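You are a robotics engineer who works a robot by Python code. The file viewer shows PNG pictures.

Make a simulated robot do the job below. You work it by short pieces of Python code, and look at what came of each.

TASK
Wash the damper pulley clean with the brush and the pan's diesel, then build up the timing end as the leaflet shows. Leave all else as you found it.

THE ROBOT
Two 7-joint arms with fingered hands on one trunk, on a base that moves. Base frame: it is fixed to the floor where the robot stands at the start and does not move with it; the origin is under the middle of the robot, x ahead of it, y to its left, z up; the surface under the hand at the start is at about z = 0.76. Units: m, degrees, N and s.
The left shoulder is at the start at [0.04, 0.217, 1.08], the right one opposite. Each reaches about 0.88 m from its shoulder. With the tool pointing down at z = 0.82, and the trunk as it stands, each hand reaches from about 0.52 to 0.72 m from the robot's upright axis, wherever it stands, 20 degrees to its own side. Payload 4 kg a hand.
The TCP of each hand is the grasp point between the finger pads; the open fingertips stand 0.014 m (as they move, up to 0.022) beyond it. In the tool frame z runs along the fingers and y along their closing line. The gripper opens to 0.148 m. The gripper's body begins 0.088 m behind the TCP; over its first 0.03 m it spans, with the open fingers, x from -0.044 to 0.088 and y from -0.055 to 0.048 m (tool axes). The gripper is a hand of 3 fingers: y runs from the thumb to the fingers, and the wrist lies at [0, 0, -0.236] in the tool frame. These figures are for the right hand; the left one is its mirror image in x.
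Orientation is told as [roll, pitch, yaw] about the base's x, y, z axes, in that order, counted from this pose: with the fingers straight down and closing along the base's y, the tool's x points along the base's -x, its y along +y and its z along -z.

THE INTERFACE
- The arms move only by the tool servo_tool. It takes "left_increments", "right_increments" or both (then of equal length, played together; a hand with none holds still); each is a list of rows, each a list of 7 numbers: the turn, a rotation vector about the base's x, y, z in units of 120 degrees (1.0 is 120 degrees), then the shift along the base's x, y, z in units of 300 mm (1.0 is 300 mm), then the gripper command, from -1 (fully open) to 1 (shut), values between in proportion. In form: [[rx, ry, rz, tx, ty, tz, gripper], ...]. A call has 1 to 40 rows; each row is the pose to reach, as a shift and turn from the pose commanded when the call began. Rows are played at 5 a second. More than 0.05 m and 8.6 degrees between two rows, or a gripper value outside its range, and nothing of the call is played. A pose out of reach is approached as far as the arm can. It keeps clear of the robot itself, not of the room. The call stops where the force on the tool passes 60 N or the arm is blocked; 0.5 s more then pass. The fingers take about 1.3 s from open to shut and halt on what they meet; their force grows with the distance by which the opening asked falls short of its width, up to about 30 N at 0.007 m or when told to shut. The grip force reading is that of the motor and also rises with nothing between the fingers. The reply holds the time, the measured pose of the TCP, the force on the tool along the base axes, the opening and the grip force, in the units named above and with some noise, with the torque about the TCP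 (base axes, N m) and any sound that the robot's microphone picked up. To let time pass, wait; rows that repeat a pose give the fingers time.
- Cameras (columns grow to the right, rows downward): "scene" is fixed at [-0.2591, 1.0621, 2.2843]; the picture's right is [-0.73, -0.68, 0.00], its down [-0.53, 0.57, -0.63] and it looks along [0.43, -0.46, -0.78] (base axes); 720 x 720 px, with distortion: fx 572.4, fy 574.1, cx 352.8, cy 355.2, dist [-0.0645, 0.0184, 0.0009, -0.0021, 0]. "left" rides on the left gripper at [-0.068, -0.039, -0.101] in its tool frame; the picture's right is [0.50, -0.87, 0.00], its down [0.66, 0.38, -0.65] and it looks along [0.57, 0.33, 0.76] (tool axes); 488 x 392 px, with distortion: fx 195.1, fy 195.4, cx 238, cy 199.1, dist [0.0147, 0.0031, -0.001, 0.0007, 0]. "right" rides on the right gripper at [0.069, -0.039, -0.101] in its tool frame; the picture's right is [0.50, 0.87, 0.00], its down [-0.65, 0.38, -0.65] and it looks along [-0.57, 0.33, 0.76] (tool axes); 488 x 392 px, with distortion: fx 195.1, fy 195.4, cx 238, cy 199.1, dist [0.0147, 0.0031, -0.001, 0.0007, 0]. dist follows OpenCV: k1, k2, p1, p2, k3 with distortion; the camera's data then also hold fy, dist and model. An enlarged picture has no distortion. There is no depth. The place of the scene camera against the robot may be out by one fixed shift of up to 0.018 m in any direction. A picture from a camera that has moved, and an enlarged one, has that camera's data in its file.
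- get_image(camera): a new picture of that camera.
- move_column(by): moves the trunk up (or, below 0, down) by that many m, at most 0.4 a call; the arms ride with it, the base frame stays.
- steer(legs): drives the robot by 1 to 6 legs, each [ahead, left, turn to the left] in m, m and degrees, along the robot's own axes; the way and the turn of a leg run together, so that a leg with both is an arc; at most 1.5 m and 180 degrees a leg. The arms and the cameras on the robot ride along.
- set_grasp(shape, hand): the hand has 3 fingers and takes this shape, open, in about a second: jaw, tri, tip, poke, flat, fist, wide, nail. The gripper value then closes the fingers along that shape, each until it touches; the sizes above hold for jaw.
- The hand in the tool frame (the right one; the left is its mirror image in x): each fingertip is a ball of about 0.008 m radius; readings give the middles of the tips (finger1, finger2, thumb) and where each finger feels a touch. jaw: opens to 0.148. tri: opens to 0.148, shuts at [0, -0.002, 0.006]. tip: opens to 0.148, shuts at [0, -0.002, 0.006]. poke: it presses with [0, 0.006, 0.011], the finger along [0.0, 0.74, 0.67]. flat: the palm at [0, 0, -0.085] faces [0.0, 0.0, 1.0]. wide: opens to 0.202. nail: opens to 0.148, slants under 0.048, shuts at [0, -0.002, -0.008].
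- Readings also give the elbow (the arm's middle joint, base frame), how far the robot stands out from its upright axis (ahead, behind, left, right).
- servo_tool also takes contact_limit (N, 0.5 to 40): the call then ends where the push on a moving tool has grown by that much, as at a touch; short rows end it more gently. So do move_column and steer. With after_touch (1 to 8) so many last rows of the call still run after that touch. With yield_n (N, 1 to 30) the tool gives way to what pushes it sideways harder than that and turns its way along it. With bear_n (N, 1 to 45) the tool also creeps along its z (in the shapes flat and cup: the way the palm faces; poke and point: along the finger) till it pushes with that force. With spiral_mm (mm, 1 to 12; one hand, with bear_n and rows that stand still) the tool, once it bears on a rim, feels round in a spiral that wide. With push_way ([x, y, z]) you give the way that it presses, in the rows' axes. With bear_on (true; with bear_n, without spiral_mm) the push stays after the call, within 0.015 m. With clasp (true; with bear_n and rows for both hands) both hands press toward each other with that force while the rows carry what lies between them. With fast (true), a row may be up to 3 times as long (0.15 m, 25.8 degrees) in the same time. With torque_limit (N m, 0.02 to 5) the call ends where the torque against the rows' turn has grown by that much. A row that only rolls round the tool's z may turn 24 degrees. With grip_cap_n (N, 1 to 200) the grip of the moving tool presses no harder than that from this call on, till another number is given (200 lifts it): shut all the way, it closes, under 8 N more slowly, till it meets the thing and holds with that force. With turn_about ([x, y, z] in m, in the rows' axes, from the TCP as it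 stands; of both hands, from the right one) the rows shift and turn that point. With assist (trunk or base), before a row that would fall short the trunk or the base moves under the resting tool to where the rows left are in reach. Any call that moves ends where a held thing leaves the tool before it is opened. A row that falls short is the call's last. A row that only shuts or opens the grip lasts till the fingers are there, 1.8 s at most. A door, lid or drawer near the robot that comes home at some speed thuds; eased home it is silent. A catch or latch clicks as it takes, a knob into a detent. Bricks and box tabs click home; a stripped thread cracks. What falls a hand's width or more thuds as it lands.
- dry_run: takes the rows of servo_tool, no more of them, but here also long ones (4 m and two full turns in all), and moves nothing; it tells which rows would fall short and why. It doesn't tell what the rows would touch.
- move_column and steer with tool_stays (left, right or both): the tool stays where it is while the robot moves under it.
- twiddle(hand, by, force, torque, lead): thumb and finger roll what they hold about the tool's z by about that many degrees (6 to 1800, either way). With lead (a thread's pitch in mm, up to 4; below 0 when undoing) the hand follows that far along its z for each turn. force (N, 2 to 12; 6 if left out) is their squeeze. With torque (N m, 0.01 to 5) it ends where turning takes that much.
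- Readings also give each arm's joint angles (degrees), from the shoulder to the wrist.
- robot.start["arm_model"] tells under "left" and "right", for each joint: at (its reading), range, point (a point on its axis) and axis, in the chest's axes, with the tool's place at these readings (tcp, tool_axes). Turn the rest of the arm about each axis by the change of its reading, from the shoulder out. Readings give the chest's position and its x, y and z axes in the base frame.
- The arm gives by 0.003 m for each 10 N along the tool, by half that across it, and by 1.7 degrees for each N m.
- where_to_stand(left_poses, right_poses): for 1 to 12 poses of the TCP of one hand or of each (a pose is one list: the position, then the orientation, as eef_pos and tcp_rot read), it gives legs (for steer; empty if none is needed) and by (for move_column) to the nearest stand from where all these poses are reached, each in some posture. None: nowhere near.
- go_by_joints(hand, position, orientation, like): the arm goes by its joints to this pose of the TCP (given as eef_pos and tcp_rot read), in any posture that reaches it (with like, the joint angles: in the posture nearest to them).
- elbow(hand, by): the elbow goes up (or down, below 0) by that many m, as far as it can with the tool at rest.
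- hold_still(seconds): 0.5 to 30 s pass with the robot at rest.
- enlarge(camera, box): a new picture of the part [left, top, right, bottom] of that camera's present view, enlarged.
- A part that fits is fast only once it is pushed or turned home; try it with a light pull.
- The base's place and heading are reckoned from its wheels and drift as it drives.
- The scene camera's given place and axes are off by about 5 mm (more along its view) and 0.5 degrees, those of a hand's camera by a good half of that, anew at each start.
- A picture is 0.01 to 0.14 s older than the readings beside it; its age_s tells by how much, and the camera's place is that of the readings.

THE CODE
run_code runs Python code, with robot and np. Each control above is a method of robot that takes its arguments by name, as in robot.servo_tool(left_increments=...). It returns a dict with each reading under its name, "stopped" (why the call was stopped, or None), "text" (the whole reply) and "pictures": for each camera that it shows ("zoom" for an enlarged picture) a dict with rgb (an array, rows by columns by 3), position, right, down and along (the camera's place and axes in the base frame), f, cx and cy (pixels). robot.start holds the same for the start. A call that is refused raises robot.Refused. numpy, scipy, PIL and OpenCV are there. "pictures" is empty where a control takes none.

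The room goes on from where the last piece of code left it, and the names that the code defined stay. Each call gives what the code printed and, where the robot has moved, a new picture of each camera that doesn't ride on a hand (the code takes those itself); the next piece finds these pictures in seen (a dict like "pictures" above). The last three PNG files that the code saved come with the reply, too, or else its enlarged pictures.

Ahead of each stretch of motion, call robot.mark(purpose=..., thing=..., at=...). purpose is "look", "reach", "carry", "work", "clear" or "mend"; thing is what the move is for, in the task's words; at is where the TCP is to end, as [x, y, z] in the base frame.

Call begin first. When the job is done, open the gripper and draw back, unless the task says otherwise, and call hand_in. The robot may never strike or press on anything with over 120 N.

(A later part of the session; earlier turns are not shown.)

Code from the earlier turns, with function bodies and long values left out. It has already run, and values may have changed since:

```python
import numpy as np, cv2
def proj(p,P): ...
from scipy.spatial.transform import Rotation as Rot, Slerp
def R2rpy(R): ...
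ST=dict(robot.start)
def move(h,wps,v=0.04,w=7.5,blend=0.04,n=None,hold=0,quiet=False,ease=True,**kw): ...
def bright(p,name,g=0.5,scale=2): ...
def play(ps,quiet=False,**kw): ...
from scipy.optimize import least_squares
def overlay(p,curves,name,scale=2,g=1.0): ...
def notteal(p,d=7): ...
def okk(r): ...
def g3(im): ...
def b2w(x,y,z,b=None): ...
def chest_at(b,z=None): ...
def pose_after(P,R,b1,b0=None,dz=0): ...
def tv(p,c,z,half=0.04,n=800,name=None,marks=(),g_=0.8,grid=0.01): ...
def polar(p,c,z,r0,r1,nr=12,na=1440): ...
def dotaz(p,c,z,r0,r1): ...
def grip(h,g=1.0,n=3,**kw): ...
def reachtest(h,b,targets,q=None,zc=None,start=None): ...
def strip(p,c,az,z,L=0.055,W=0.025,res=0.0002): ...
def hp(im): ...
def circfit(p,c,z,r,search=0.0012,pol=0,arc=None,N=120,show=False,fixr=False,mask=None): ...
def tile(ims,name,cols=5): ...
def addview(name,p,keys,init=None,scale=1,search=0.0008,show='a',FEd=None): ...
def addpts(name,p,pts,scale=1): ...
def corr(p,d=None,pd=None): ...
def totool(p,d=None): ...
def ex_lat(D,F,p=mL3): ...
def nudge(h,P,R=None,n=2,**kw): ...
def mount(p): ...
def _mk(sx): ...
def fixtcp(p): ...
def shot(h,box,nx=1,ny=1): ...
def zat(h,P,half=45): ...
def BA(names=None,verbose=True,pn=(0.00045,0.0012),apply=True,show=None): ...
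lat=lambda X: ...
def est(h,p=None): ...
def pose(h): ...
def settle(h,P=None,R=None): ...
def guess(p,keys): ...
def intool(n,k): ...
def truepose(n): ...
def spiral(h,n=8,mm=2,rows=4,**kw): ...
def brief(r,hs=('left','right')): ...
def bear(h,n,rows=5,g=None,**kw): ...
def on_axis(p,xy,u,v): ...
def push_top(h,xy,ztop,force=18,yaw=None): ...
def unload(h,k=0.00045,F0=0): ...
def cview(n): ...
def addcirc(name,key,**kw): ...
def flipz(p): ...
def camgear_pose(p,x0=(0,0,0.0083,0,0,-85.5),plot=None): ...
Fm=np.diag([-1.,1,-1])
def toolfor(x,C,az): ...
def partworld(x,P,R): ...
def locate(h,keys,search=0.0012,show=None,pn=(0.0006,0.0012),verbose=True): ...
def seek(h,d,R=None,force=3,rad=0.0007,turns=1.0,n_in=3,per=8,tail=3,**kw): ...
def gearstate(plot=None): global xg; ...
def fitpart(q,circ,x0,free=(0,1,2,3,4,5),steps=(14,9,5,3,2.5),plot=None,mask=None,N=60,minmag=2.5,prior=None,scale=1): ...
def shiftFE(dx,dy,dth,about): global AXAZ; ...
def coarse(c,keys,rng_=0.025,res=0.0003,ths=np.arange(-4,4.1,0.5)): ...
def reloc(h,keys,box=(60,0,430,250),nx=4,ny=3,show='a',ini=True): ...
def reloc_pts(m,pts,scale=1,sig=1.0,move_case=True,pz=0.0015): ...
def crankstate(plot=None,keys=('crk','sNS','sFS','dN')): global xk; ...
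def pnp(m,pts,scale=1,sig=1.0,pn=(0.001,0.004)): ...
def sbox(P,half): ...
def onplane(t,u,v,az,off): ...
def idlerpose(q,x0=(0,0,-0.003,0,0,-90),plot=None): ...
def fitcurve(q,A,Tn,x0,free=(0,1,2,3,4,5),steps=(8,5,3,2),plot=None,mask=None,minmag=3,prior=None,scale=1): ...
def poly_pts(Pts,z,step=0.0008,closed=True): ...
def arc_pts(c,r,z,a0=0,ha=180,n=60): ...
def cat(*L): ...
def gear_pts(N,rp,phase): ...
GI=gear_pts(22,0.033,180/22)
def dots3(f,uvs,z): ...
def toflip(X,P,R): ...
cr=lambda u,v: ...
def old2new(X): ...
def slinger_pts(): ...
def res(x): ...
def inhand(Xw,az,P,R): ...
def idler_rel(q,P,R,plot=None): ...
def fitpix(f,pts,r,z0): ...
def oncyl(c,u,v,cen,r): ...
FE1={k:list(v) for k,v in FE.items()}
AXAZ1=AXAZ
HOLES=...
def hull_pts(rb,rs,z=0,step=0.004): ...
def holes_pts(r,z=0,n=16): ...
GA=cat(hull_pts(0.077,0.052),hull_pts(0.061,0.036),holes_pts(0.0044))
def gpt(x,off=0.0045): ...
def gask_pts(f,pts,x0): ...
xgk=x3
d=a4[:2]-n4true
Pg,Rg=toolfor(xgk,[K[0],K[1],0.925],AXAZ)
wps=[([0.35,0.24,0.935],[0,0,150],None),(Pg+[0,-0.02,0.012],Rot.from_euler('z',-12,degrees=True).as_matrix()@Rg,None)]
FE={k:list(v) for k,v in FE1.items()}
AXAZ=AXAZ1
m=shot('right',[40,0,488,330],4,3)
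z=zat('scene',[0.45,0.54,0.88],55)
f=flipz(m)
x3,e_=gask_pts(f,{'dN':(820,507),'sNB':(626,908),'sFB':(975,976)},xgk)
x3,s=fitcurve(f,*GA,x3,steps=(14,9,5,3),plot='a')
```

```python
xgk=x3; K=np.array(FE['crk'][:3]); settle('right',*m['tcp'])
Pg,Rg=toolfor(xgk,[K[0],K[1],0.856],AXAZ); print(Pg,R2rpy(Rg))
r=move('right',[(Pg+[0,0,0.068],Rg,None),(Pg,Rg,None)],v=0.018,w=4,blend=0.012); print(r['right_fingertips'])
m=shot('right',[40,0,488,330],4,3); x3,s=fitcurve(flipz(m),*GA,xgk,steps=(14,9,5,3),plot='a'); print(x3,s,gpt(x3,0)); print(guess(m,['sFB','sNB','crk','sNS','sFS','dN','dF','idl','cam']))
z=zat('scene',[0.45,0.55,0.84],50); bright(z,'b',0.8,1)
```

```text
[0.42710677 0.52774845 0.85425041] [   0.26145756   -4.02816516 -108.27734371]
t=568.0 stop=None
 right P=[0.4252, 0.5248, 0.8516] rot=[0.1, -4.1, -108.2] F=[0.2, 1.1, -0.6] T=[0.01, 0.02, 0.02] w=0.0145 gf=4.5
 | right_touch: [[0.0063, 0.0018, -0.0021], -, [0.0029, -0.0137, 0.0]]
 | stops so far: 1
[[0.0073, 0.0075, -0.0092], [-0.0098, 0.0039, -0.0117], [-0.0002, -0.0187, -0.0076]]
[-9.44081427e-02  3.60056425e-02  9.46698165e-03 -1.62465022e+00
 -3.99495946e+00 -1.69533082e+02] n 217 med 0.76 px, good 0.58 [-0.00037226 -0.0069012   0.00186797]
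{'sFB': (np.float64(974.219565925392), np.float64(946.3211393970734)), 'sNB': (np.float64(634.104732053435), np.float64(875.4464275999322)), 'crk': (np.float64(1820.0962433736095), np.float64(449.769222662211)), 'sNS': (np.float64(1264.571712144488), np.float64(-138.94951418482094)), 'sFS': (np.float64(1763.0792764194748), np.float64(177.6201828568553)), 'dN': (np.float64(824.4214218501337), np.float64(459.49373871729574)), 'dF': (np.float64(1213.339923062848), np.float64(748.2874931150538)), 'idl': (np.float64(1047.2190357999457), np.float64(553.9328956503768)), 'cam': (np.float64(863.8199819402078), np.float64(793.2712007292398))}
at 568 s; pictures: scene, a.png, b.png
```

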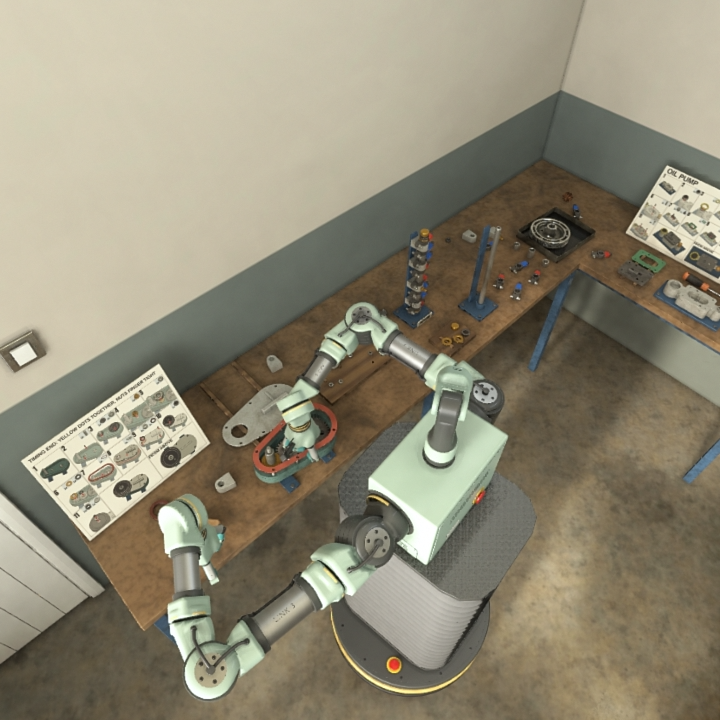

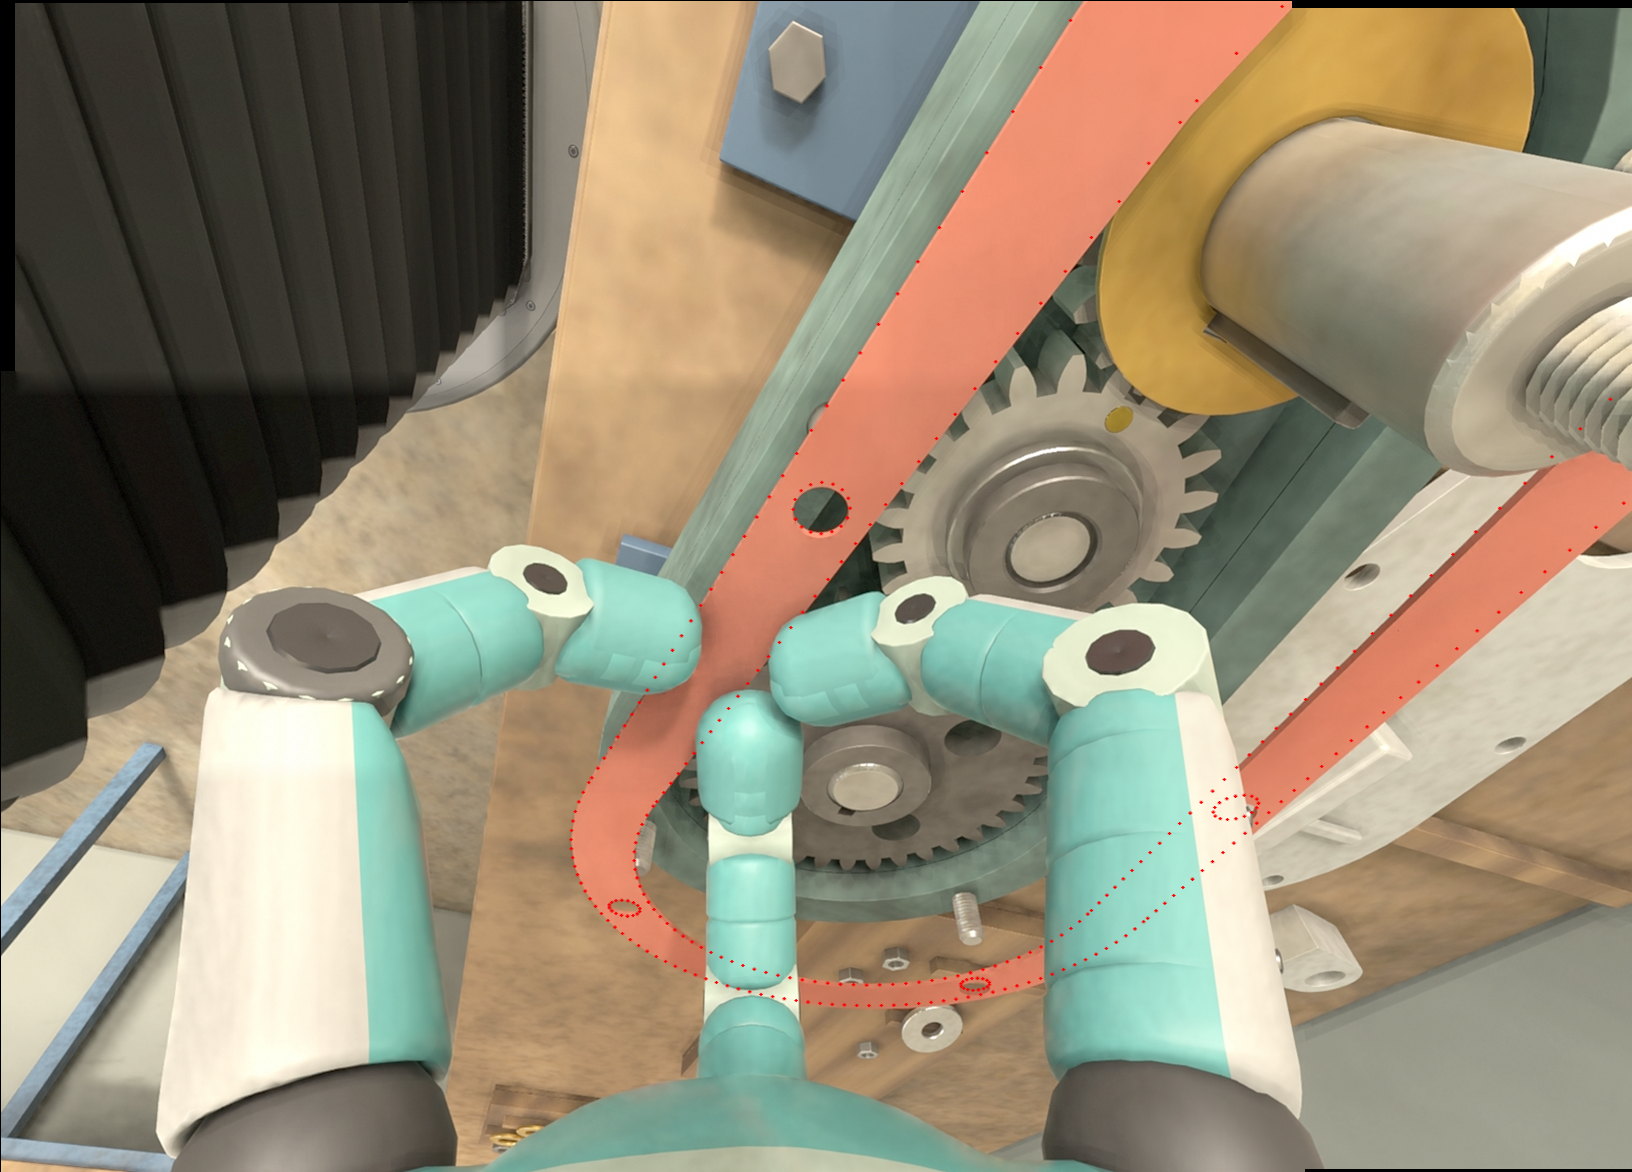

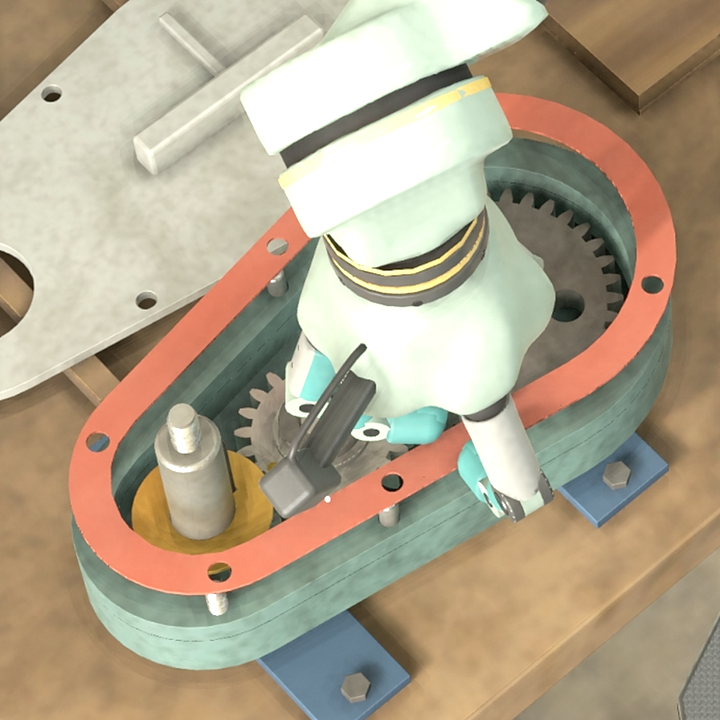

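```python
def Tm(x): M=np.eye(4); M[:3,:3]=Rot.from_euler('xyz',x[3:6],degrees=True).as_matrix(); M[:3,3]=x[:3]; return M
def xT(M): return np.r_[M[:3,3],Rot.from_matrix(M[:3,:3]).as_euler('xyz',degrees=True)]
def moved(p,M):
    """picture whose camera is expressed in the frame M"""
    q=dict(p); Mi=np.linalg.inv(M); q['position']=Mi[:3,:3]@np.array(p['position'])+Mi[:3,3]
    for k in('right','down','along'): q[k]=Mi[:3,:3]@np.array(p[k])
    return q
def casex(): return np.array([*FE['crk'][:2],0,0,0,AXAZ])
# case model, origin on the crank axis, world heights
CP={k:np.array([s,-t,0.8436 if k[0]=='s' else 0.8401]) for k,(s,t) in HOLES.items()}; CP.update(crk=np.array([0,0,0.901]),idl=np.array([-0.060,0,0.8272]),cam=np.array([-0.147,0,0.8259]))
def case_fit(p,pts,x0,prior):
    def res(x):
        M=Tm(x); return np.r_[np.ravel([np.ravel(proj(p,M[:3,:3]@CP[k]+M[:3,3]))-u for k,u in pts.items()]),(x-x0)/np.array(prior)]
    s=least_squares(res,x0,x_scale=[1e-3]*3+[1]*3); return s.x,s.fun[:-6].round(1)
for k in CP: CP[k][2]-=0.8277   # origin in the flange plane
def casex(): return np.array([*FE['crk'][:2],0.8277,0,0,AXAZ])
P,R=m['tcp']; f=flipz(m); x0=inhand(casex()[:3],AXAZ,P,R)
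xcase,e_=case_fit(f,{'sFB':(969,936),'cam':(866,787),'idl':(1051,547)},x0,[0.01,0.01,0.003,0.1,0.1,2]); print(x0,xcase,e_,sep='\n')
CM=cat(arc_pts([0,0],0.0279,0.8253-0.8277,130,75,160),arc_pts([-0.06,0],0.0164,0.0005,180,100,100),arc_pts([-0.06,0],0.0097,0.0005,0,180),arc_pts([-0.147,0],0.0089,-0.0018,180,90),arc_pts(CP['sFB'][:2],0.003,0.0159,180,100,30),(GI[0]@np.diag([-1,-1,1])+[-0.06,0,-0.0105],GI[1]@np.diag([-1,-1,1])))
xc2,s=fitcurve(f,*CM,xcase,steps=(6,4,3,2),plot='a',prior=[0.003,0.003,0.003,0.1,0.1,1]); print(xc2,s)
print('gasket in case frame',xT(np.linalg.inv(Tm(xc2))@Tm(x3)).round(4))
```

```text
[-9.79939623e-02  3.58192131e-02 -1.74361215e-02 -6.65080396e-01
 -3.85271391e+00 -1.69336272e+02]
[-9.87397816e-02  3.86557267e-02 -2.08090227e-02 -6.25041019e-01
 -3.86461996e+00 -1.70208796e+02]
[ 1.1  1.6 -1.  -2.6  0.   0.8]
[-9.82758053e-02  3.89720962e-02 -2.00338330e-02  6.00475733e-01
 -3.33041234e+00 -1.70420138e+02] n 444 med 0.77 px, good 0.57
gasket in case frame [-1.6000e-03  3.9000e-03  2.9600e-02 -2.1736e+00 -6.5560e-01  8.9190e-01]
at 568 s; pictures: a.png
```

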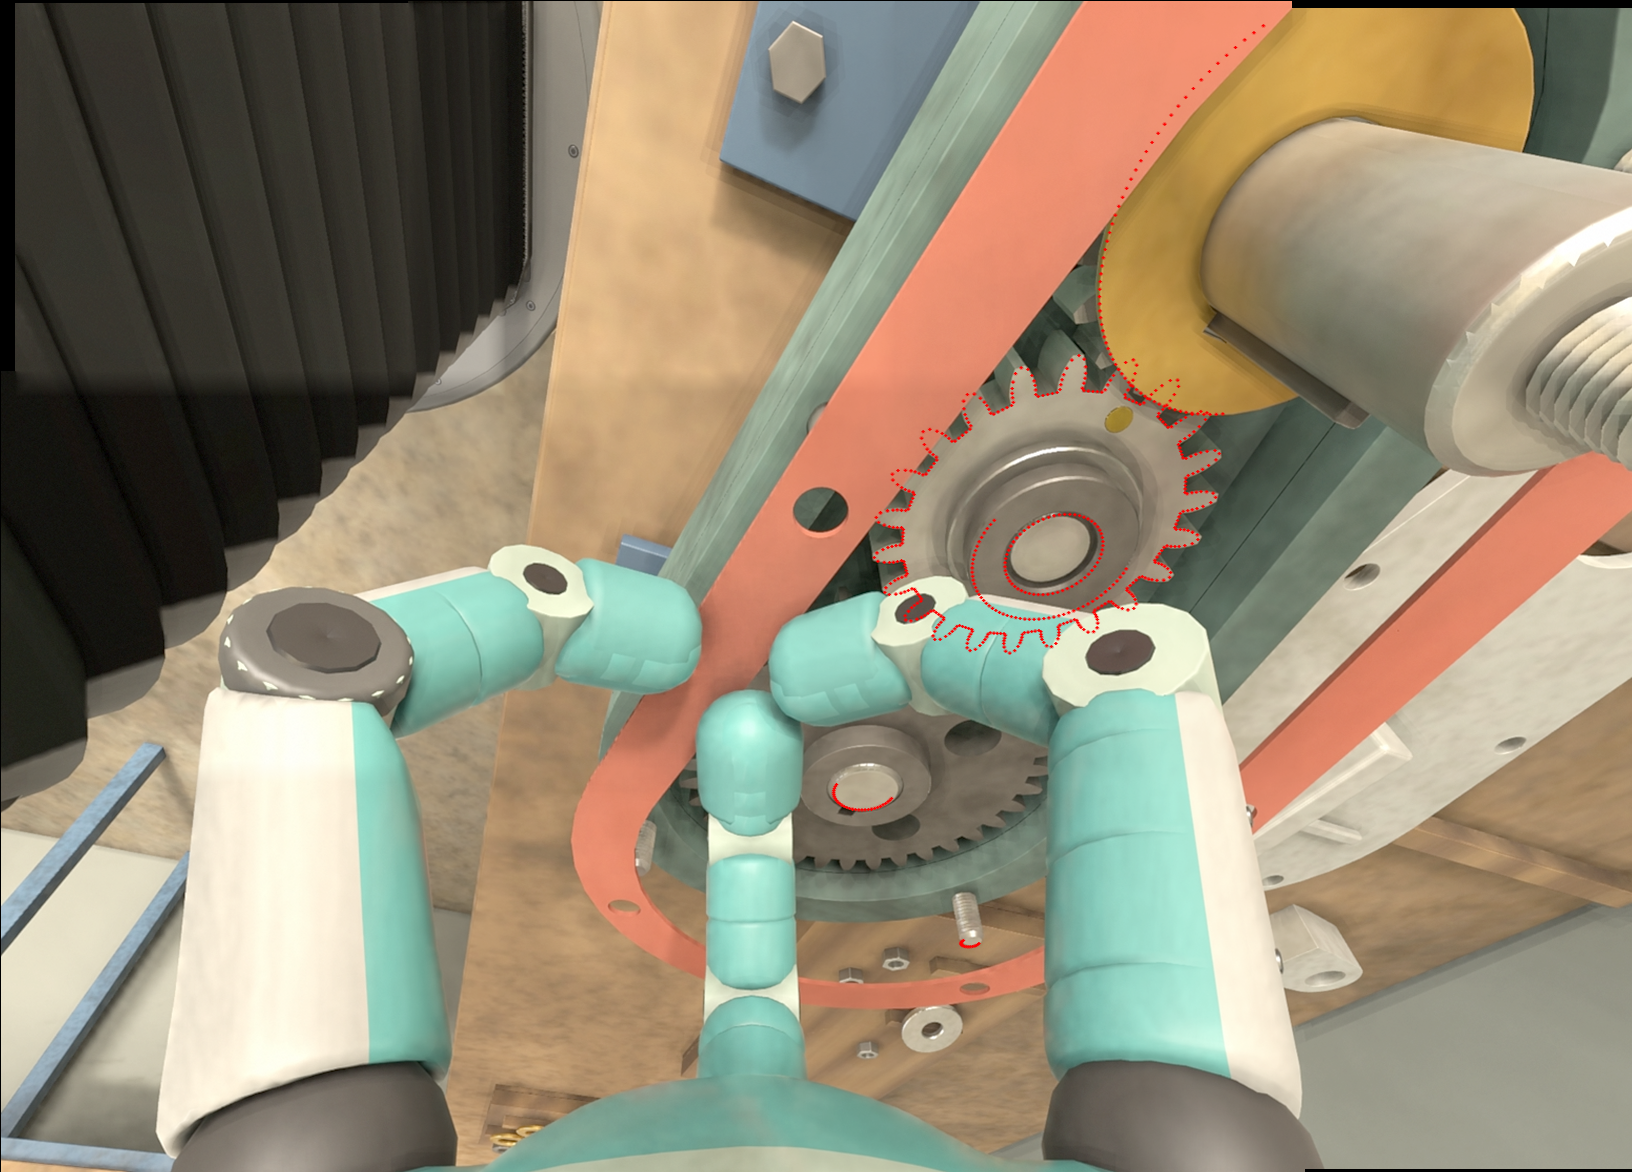

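```python
zo=zat('scene',[0.45,0.54,0.88],55)
xsc,e_=case_fit(zo,{'sFS':(110,514),'sNS':(219,629),'dN':(375,549),'sNB':(611,368),'crk':(189,469),'idl':(314,473)},np.array([0.4525,0.6355,0.8277,0,0,86.1]),[0.02,0.02,0.01,0.4,0.4,3]); print(xsc,e_)
def edges(q,A,Tn,M,s,mk=None,minmag=3):
    im=cv2.GaussianBlur(np.asarray(q['rgb']).astype(np.float32),(0,0),0.9); W=lambda A:A@M[:3,:3].T+M[:3,3]
    uv=proj(q,W(A)); t=proj(q,W(A+1e-4*Tn))-uv; nr=np.c_[t[:,1],-t[:,0]]; nr/=np.linalg.norm(nr,axis=1)[:,None]; ss=np.arange(-s-1,s+1.01,0.25); K=[];E=[]
    for k,(u,v) in enumerate(uv):
        if not(s+4<u<im.shape[1]-s-4 and s+4<v<im.shape[0]-s-4) or (mk is not None and not mk[int(v),int(u)]): continue
        pt=(uv[k]+ss[:,None]*nr[k]).astype(np.float32); pr=cv2.remap(im,pt[None,:,0].copy(),pt[None,:,1].copy(),cv2.INTER_LINEAR)[0]
        g_=np.linalg.norm(pr[4:]-pr[:-4],axis=1); i=np.argmax(g_*np.exp(-0.5*(ss[2:-2]/s)**2))
        if g_[i]>minmag and pr.sum(1).min()>0: K.append(k); E.append(uv[k]+ss[2:-2][i]*nr[k])
    return A[K],np.array(E),nr[K]
def silhouette(model,p,M,thick):
    """edges of a plate's top face that are not followed by a visible side wall; the others are taken at the bottom face"""
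    A,Tn=model; cam_=np.linalg.inv(M)[:3]@np.r_[p['position'],1]; nrm=np.c_[Tn[:,1],-Tn[:,0],0*Tn[:,0]]
    return nrm,cam_
def red(p,dil=7):
    im=np.asarray(p['rgb']).astype(float); k=(im[...,0]>1.55*im[...,1])&(im[...,0]>1.7*im[...,2])&(im[...,1]<1.6*im[...,2])&(im[...,0]>70)
    return cv2.dilate(k.astype(np.uint8),np.ones((dil,dil),np.uint8))>0
def plate_model(p,M,outer,inner,thick):
    """outline as seen against the background: top edge where the wall is hidden, bottom edge where it shows"""
    out=[]; cm=np.linalg.inv(M)[:3]@np.r_[p['position'],1]
    for (A,Tn),cen in outer+inner:
        A=A.copy(); n=np.c_[Tn[:,1],-Tn[:,0],0*Tn[:,0]]; c0=cen(A); n*=np.sign(((A-c0)*n).sum(1))[:,None]
        if any(cen is c_[1] for c_ in inner): n=-n
        vis=((cm-A)*n).sum(1)>0; A[vis,2]-=thick; out.append((A,Tn))
    return cat(*out)
axc=lambda A:np.c_[np.clip(A[:,0],-0.147,0),0*A[:,0],A[:,2]]; axc2=lambda A:axc(A)
HC=np.array([[s,-t,0] for s,t in HOLES.values()]); hc=lambda A:HC[np.argmin(((A[:,None,:2]-HC[None,:,:2])**2).sum(2),1)]
def GM(p,M): return plate_model(p,M,[(hull_pts(0.077,0.052,step=0.003),axc)],[(hull_pts(0.061,0.036,step=0.003),axc2),(holes_pts(0.0044,n=24),hc)],0.0015)
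def gasket_joint(m,z,g0,xc0,pts,plot=True,steps=(10,6,4,2.5)):
    f=flipz(m); P,R=m['tcp']; xr=inhand(casex()[:3],AXAZ,P,R); g=np.array(g0,float); xc=np.array(xc0,float); Ms=Tm(xsc); mf=red(f,15)&notteal(f,9); mz=red(z,9)
    for s in steps:
        Mh=Tm(xc)@Tm(g); Mz=Ms@Tm(g); o1=edges(f,*GM(f,Mh),Mh,s*1.5,mf,6); o2=edges(z,*GM(z,Mz),Mz,s,mz,8)
        def res(y):
            g_,xc_=y[:6],y[6:]; Mh=Tm(xc_)@Tm(g_); Mz=Ms@Tm(g_); Mc=Tm(xc_)
            return np.r_[((proj(f,o1[0]@Mh[:3,:3].T+Mh[:3,3])-o1[1])*o1[2]).sum(1)*0.5,((proj(z,o2[0]@Mz[:3,:3].T+Mz[:3,3])-o2[1])*o2[2]).sum(1),np.ravel([np.ravel(proj(f,Mc[:3,:3]@CP[k]+Mc[:3,3]))-u for k,u in pts.items()])*0.5,(xc_[3:5]-xr[3:5])/0.3]
        def loss(zq):
            n=len(o1[0])+len(o2[0]); rho=np.empty((3,len(zq))); rho[0]=np.log1p(zq); rho[1]=1/(1+zq); rho[2]=-1/(1+zq)**2; rho[0,n:]=8*zq[n:]; rho[1,n:]=8; rho[2,n:]=0; return rho
        y=least_squares(res,np.r_[g,xc],loss=loss,x_scale=([1e-3]*3+[1]*3)*2).x; g,xc=y[:6],y[6:]
    e=res(y); n1=len(o1[0]); n2=len(o2[0]); print('hand',n1,np.median(np.abs(e[:n1]*2)).round(2),'scene',n2,np.median(np.abs(e[n1:n1+n2])).round(2),e[n1+n2:].round(1))
    if plot:
        Mh=Tm(xc)@Tm(g); Mz=Ms@Tm(g); overlay(f,[GM(f,Mh)[0]@Mh[:3,:3].T+Mh[:3,3]],'a',scale=1,g=0.8); overlay(z,[GM(z,Mz)[0]@Mz[:3,:3].T+Mz[:3,3]],'b',scale=1,g=0.8)
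    print('gasket in case',g.round(4),'hole offsets mm',{k:((Tm(g)@np.r_[s,-t,0,1])[:3]-[s,-t,0]).__mul__(1e3).round(1).tolist() for k,(s,t) in HOLES.items()})
    return g,xc
g0=xT(np.linalg.inv(Tm(xcase))@Tm(x3)); print(g0)
g,xch=gasket_joint(m,z,g0,xcase,{'sFB':(969,936),'cam':(866,787),'idl':(1051,547)})
```

```text
[ 0.45136738  0.63621173  0.82972809  0.14501465 -0.37786981 86.11794084] [-0.3 -1.3 -0.6 -1.7  0.4  0.9 -0.1 -1.3  0.1  1.7  0.5  1.6]
[-0.00176862  0.00301558  0.03049919 -0.95410898 -0.1379528   0.6726091 ]
hand 324 0.28 scene 469 0.26 [ 1.1  0.3 -0.3 -0.8 -0.8  1.5  1.3 -0.4]
gasket in case [-1.8000e-03  2.8000e-03  3.1300e-02 -2.2123e+00 -1.5500e-01  2.9970e-01] hole offsets mm {'sFB': [-1.5, 1.8, 33.0], 'sNB': [-2.1, 1.7, 28.6], 'dF': [-1.5, 2.4, 33.4], 'dN': [-2.1, 2.4, 29.1], 'sFS': [-1.6, 2.9, 32.8], 'sNS': [-2.0, 2.8, 29.9]}
at 568 s; pictures: a.png, b.png
```

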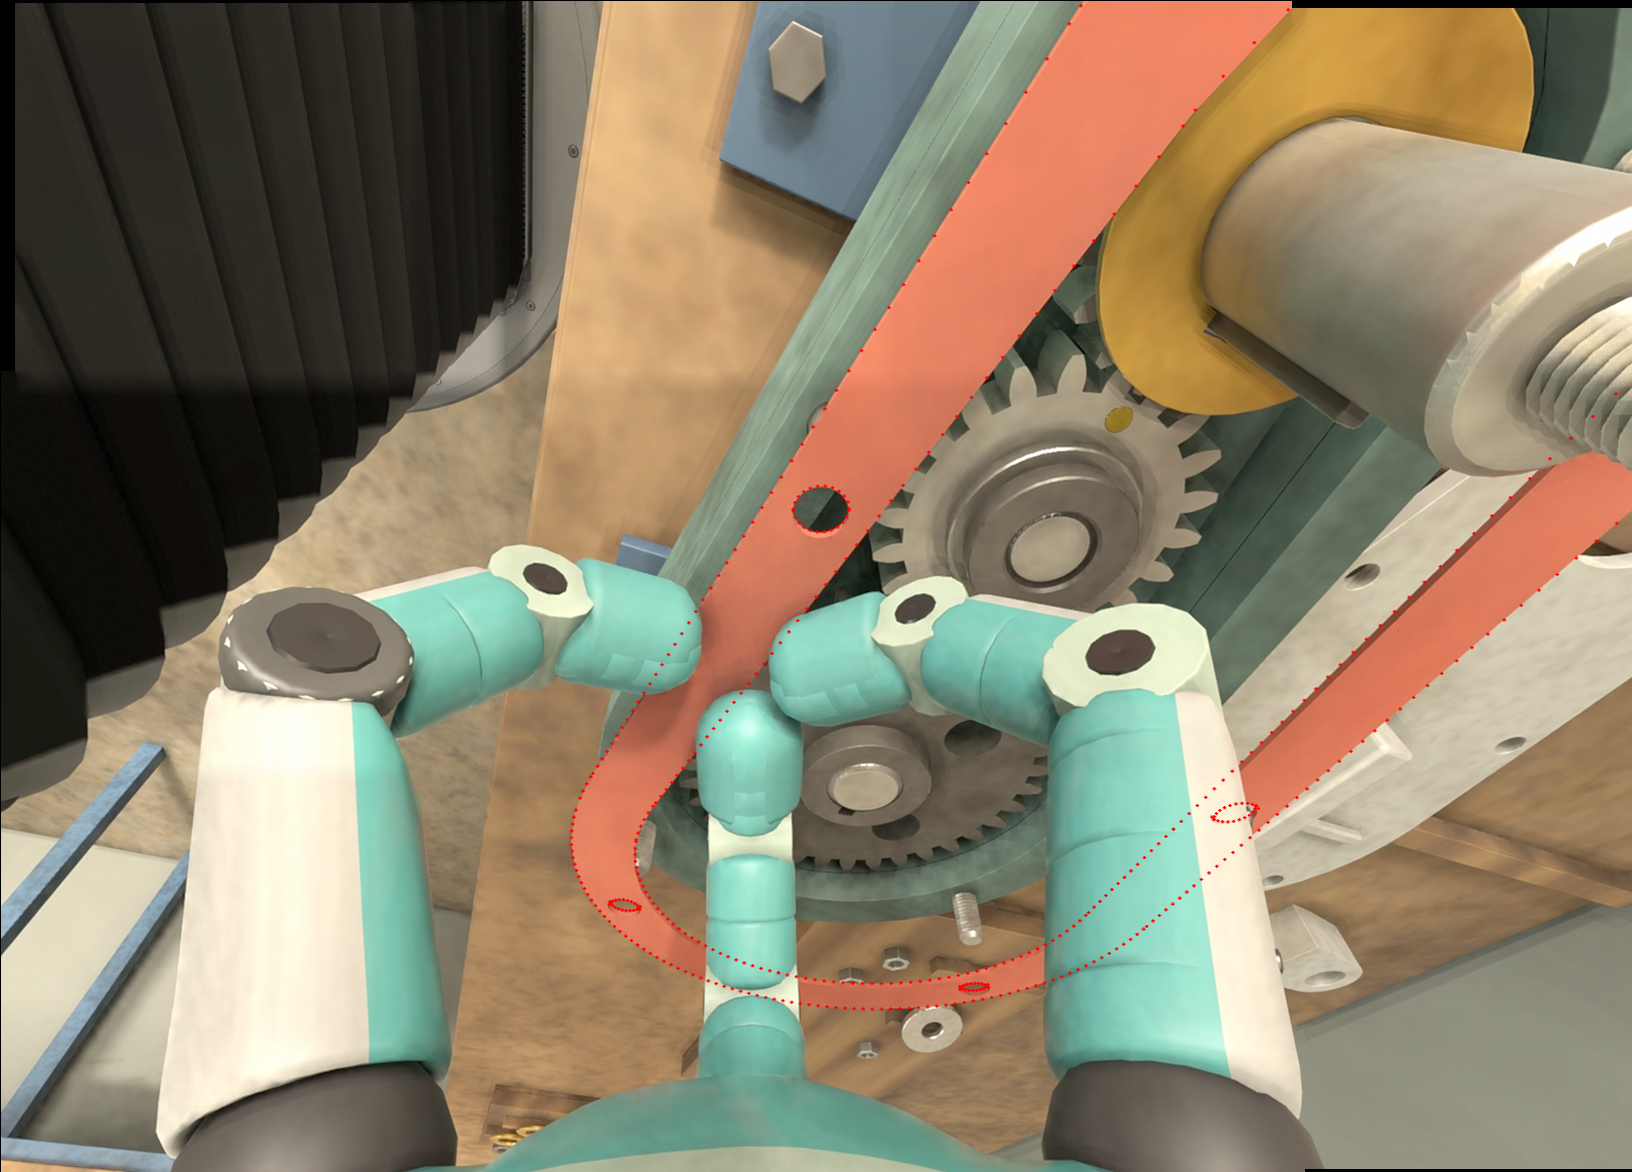

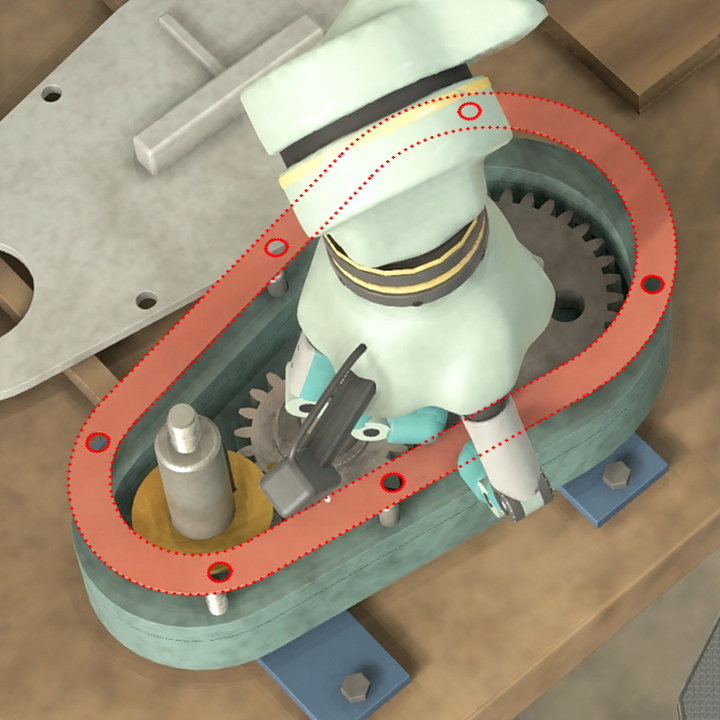

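```python
def hand_for(g,gs,xch,P,R):
    W=np.eye(4); W[:3,:3]=R@Fm; W[:3,3]=P
    N=W@Tm(xch)@Tm(gs)@np.linalg.inv(Tm(g))@np.linalg.inv(Tm(xch)); return N[:3,3],N[:3,:3]@Fm
def predict_case(xch,P,R,P2,R2):
    W=np.eye(4); W[:3,:3]=R@Fm; W[:3,3]=P; W2=np.eye(4); W2[:3,:3]=R2@Fm; W2[:3,3]=P2; return xT(np.linalg.inv(W2)@W@Tm(xch))
P,R=m['tcp']; settle('right',P,R); gs=np.array([0,0,0.0200,0,0,0]); Pg,Rg=hand_for(g,gs,xch,P,R); print(Pg-P,R2rpy(Rg))
r=move('right',[(Pg,Rg,None)],v=0.006,w=1.5)
m=shot('right',[40,0,488,330],4,3); z=zat('scene',[0.45,0.55,0.84],50); xcp=predict_case(xch,P,R,*m['tcp']); f=flipz(m)
print({k:np.ravel(proj(f,(Tm(xcp)@np.r_[CP[k],1])[:3])).round(0).tolist() for k in CP}); bright(m,'a',0.8,1); bright(z,'b',0.8,1)
```

```text
[ 0.00241509  0.00175487 -0.00903588] [  -2.09631679   -4.45769362 -108.28775466]
t=569.2 stop=None
 right P=[0.4281, 0.5287, 0.8427] rot=[-1.7, -4.7, -108.0] F=[0.6, 0.5, -0.2] T=[0.05, 0.01, 0.03] w=0.0145 gf=4.6
 | right_touch: [[0.0054, 0.0022, -0.0013], -, [0.0025, -0.0136, -0.0004]]
 | stops so far: 1
{'sFB': [971.0, 973.0], 'sNB': [629.0, 893.0], 'dF': [1221.0, 788.0], 'dN': [827.0, 492.0], 'sFS': [1813.0, 233.0], 'sNS': [1297.0, -101.0], 'crk': [1874.0, 550.0], 'idl': [1055.0, 587.0], 'cam': [863.0, 817.0]}
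at 569 s; pictures: scene, a.png, b.png
```

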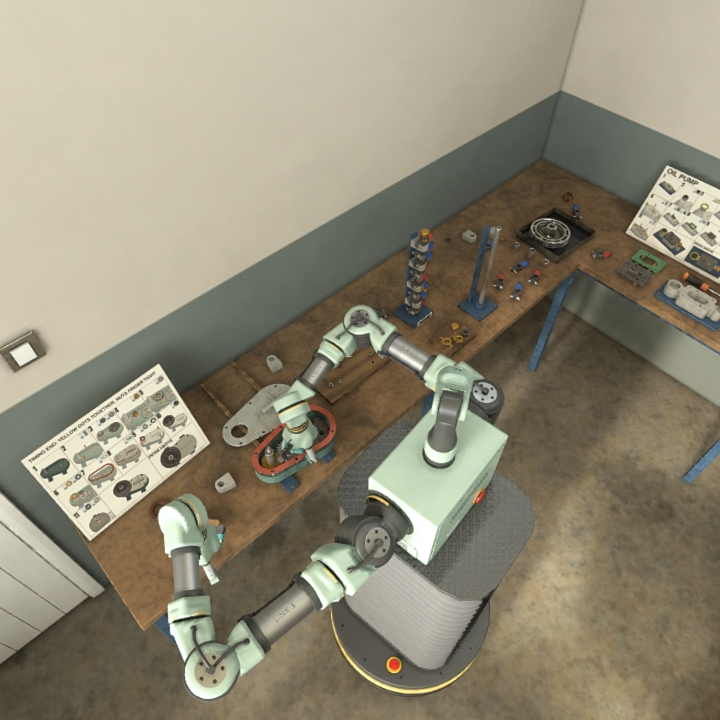

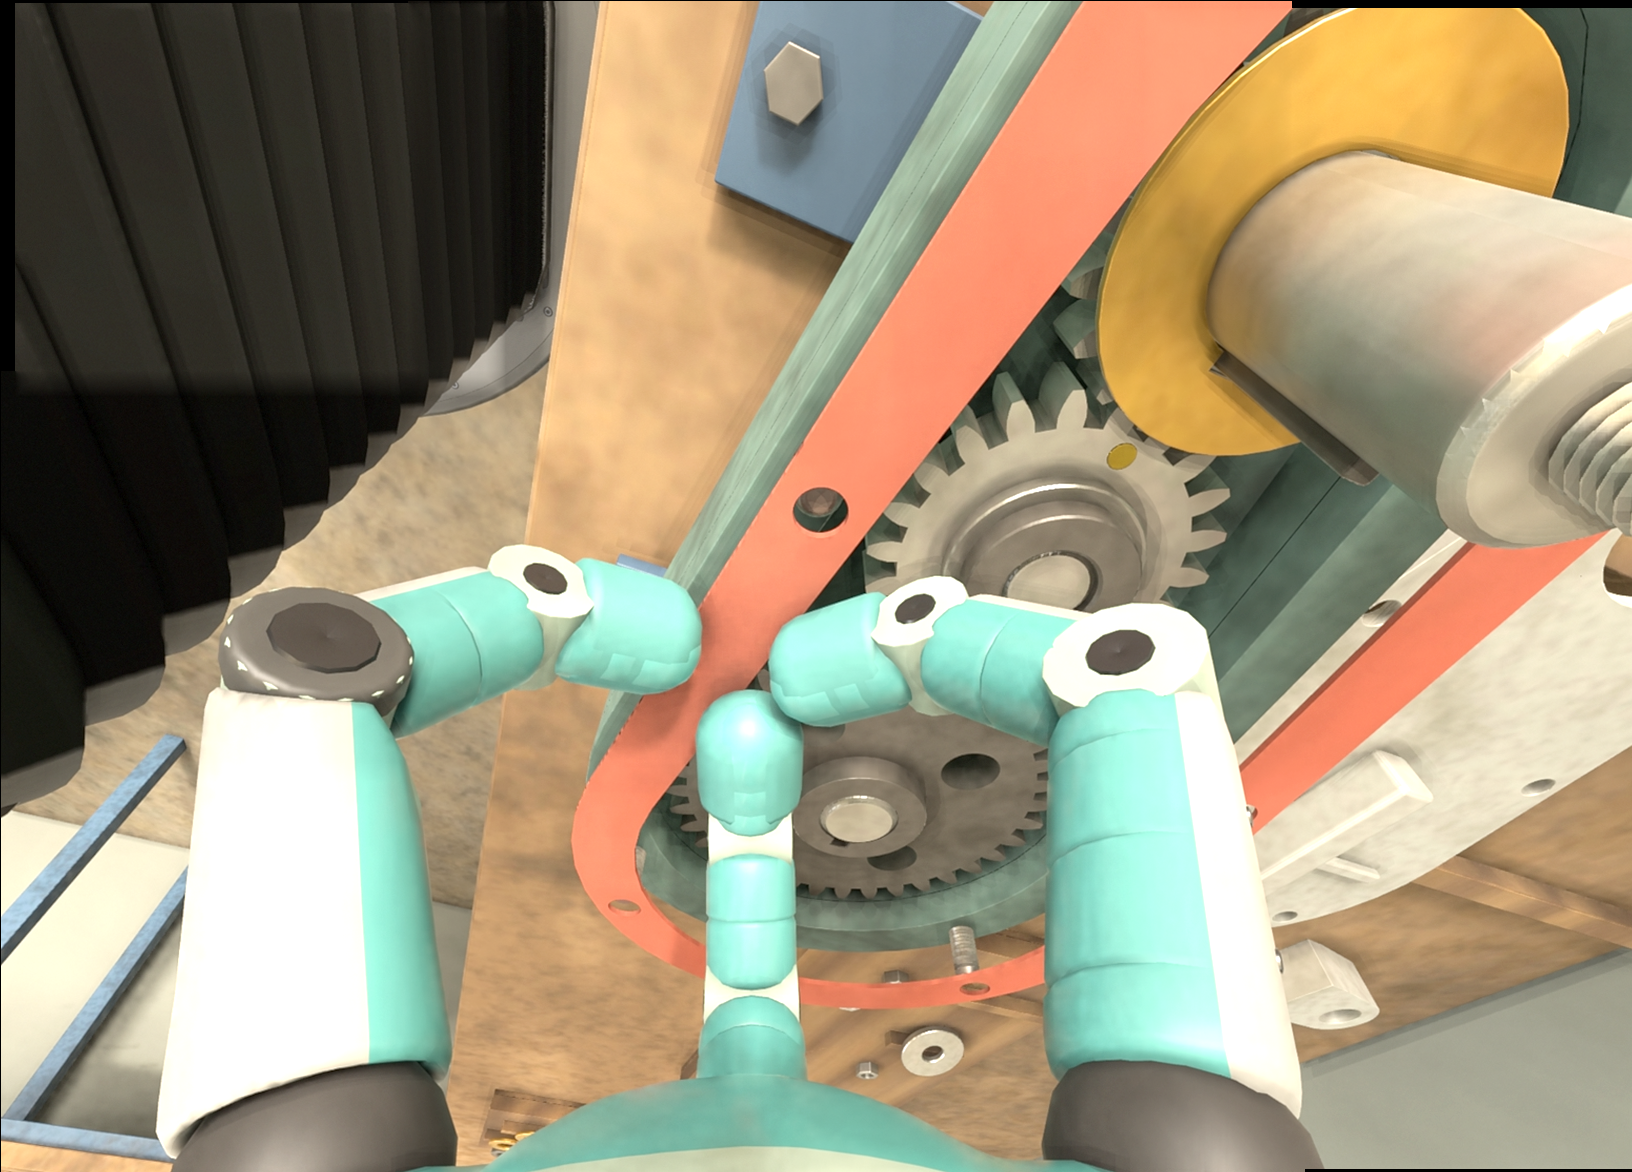

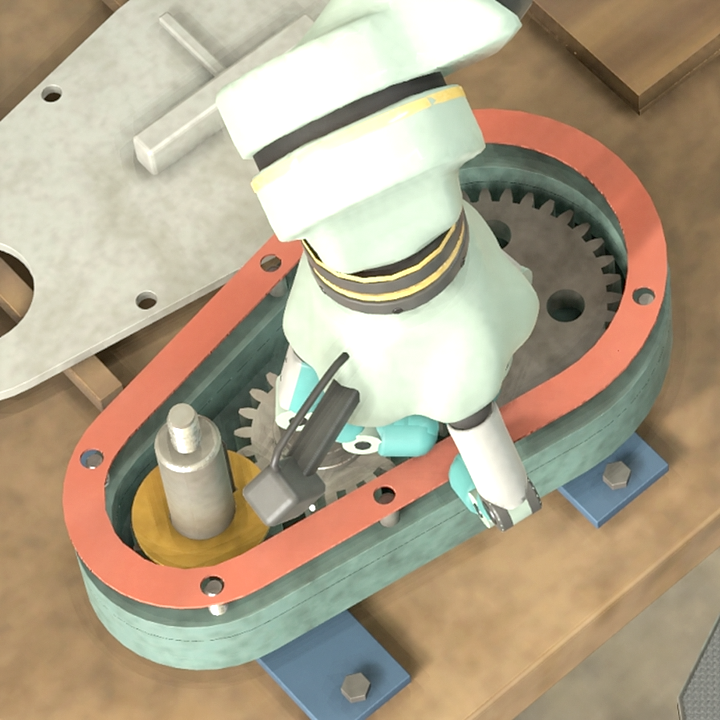

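```python
xin=xT(Tm(xch)@Tm(g)); pts={'cam':(858,818),'idl':(1050,587),'dN':(821,497)}
xc1,e_=case_fit(f,pts,xcp,[0.003,0.003,0.002,0.2,0.2,0.3]); print(e_)
g,xch=gasket_joint(m,z,xT(np.linalg.inv(Tm(xc1))@Tm(xin)),xc1,pts,plot=False)
q=zat('scene',[0.435,0.645,0.845],15); bright(q,'a',0.8,1); q=zat('scene',[0.385,0.46,0.845],12); bright(q,'b',0.8,1)
```

```text
[ 1.6 -0.3 -0.8  2.2 -0.2 -1.7]
hand 319 0.33 scene 471 0.26 [ 0.7 -0.6 -1.4  0.8 -0.7 -1.1  1.4 -0.3]
gasket in case [ 0.0015  0.0007  0.0209 -0.5594  0.231   0.2753] hole offsets mm {'sFB': [1.8, -0.2, 22.2], 'sNB': [1.3, -0.2, 21.1], 'dF': [1.8, 0.3, 21.9], 'dN': [1.3, 0.5, 20.6], 'sFS': [1.7, 0.8, 21.2], 'sNS': [1.3, 0.8, 20.5]}
at 569 s; pictures: a.png, b.png
```

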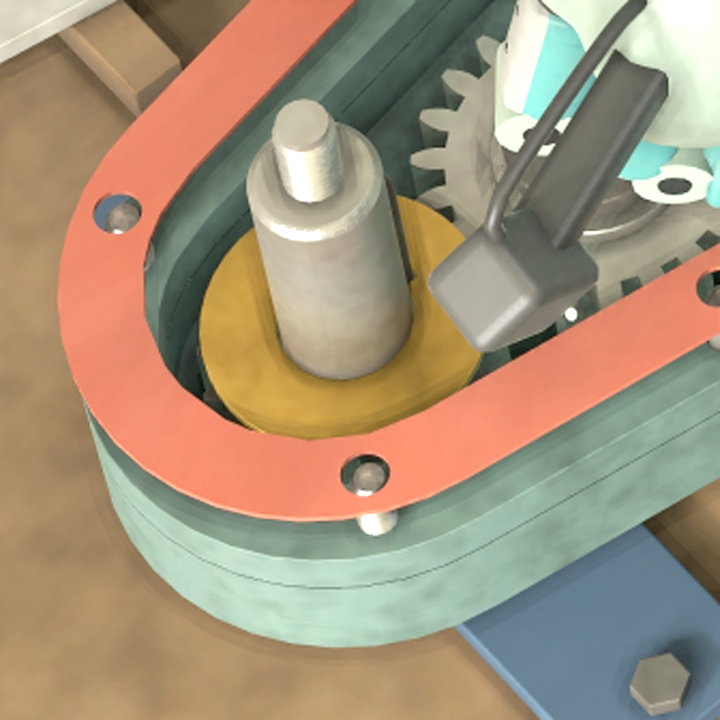

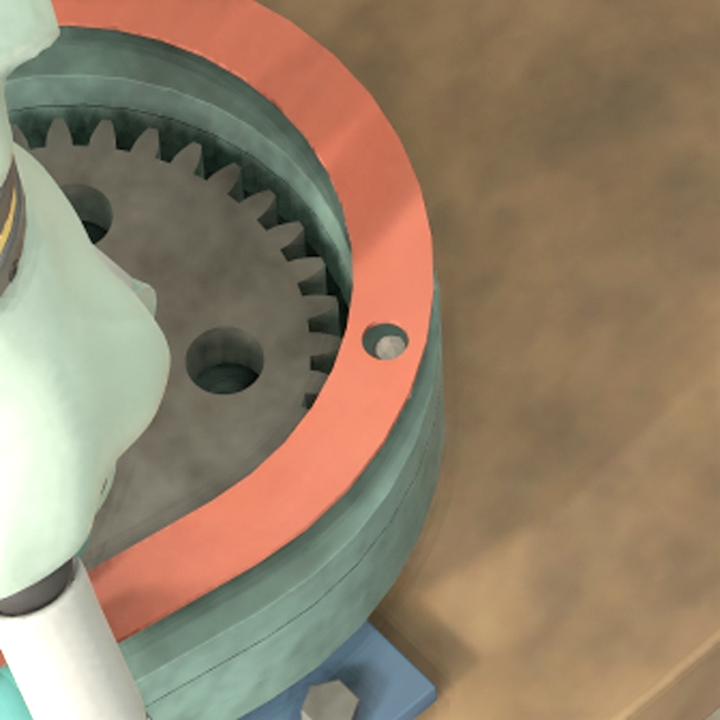

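```python
xin=xT(Tm(xch)@Tm(g)); P,R=m['tcp']; settle('right',P,R)
P1,R1=hand_for(g,np.array([0,0,0.0195,0,0,0]),xch,P,R); P2,R2=hand_for(g,np.array([0,0,0.014,0,0,0]),xch,P,R)
r=play({'right':[(P1,R1,1.0),(P1,R1,1.0),((P1+P2)/2,R2,1.0),(P2,R2,1.0)]})
m=shot('right',[40,0,488,330],4,3); z=zat('scene',[0.45,0.55,0.84],50); xcp=predict_case(xch,P,R,*m['tcp']); f=flipz(m)
print({k:np.ravel(proj(f,(Tm(xcp)@np.r_[CP[k],1])[:3])).round(0).tolist() for k in CP}); bright(m,'a',0.8,1); bright(z,'b',0.8,1)
```

```text
t=570.4 stop=None
 right P=[0.4277, 0.527, 0.8379] rot=[-2.4, -4.6, -108.3] F=[-0.9, -0.8, -0.7] T=[-0.02, -0.01, 0.01] w=0.0145 gf=5.1
 | right_touch: [[0.0063, 0.0014, -0.002], -, [0.0025, -0.0137, -0.0002]]
 | stops so far: 1
{'sFB': [976.0, 994.0], 'sNB': [625.0, 911.0], 'dF': [1232.0, 808.0], 'dN': [821.0, 506.0], 'sFS': [1855.0, 234.0], 'sNS': [1303.0, -110.0], 'crk': [1948.0, 575.0], 'idl': [1058.0, 602.0], 'cam': [865.0, 835.0]}
at 570 s; pictures: scene, a.png, b.png
```

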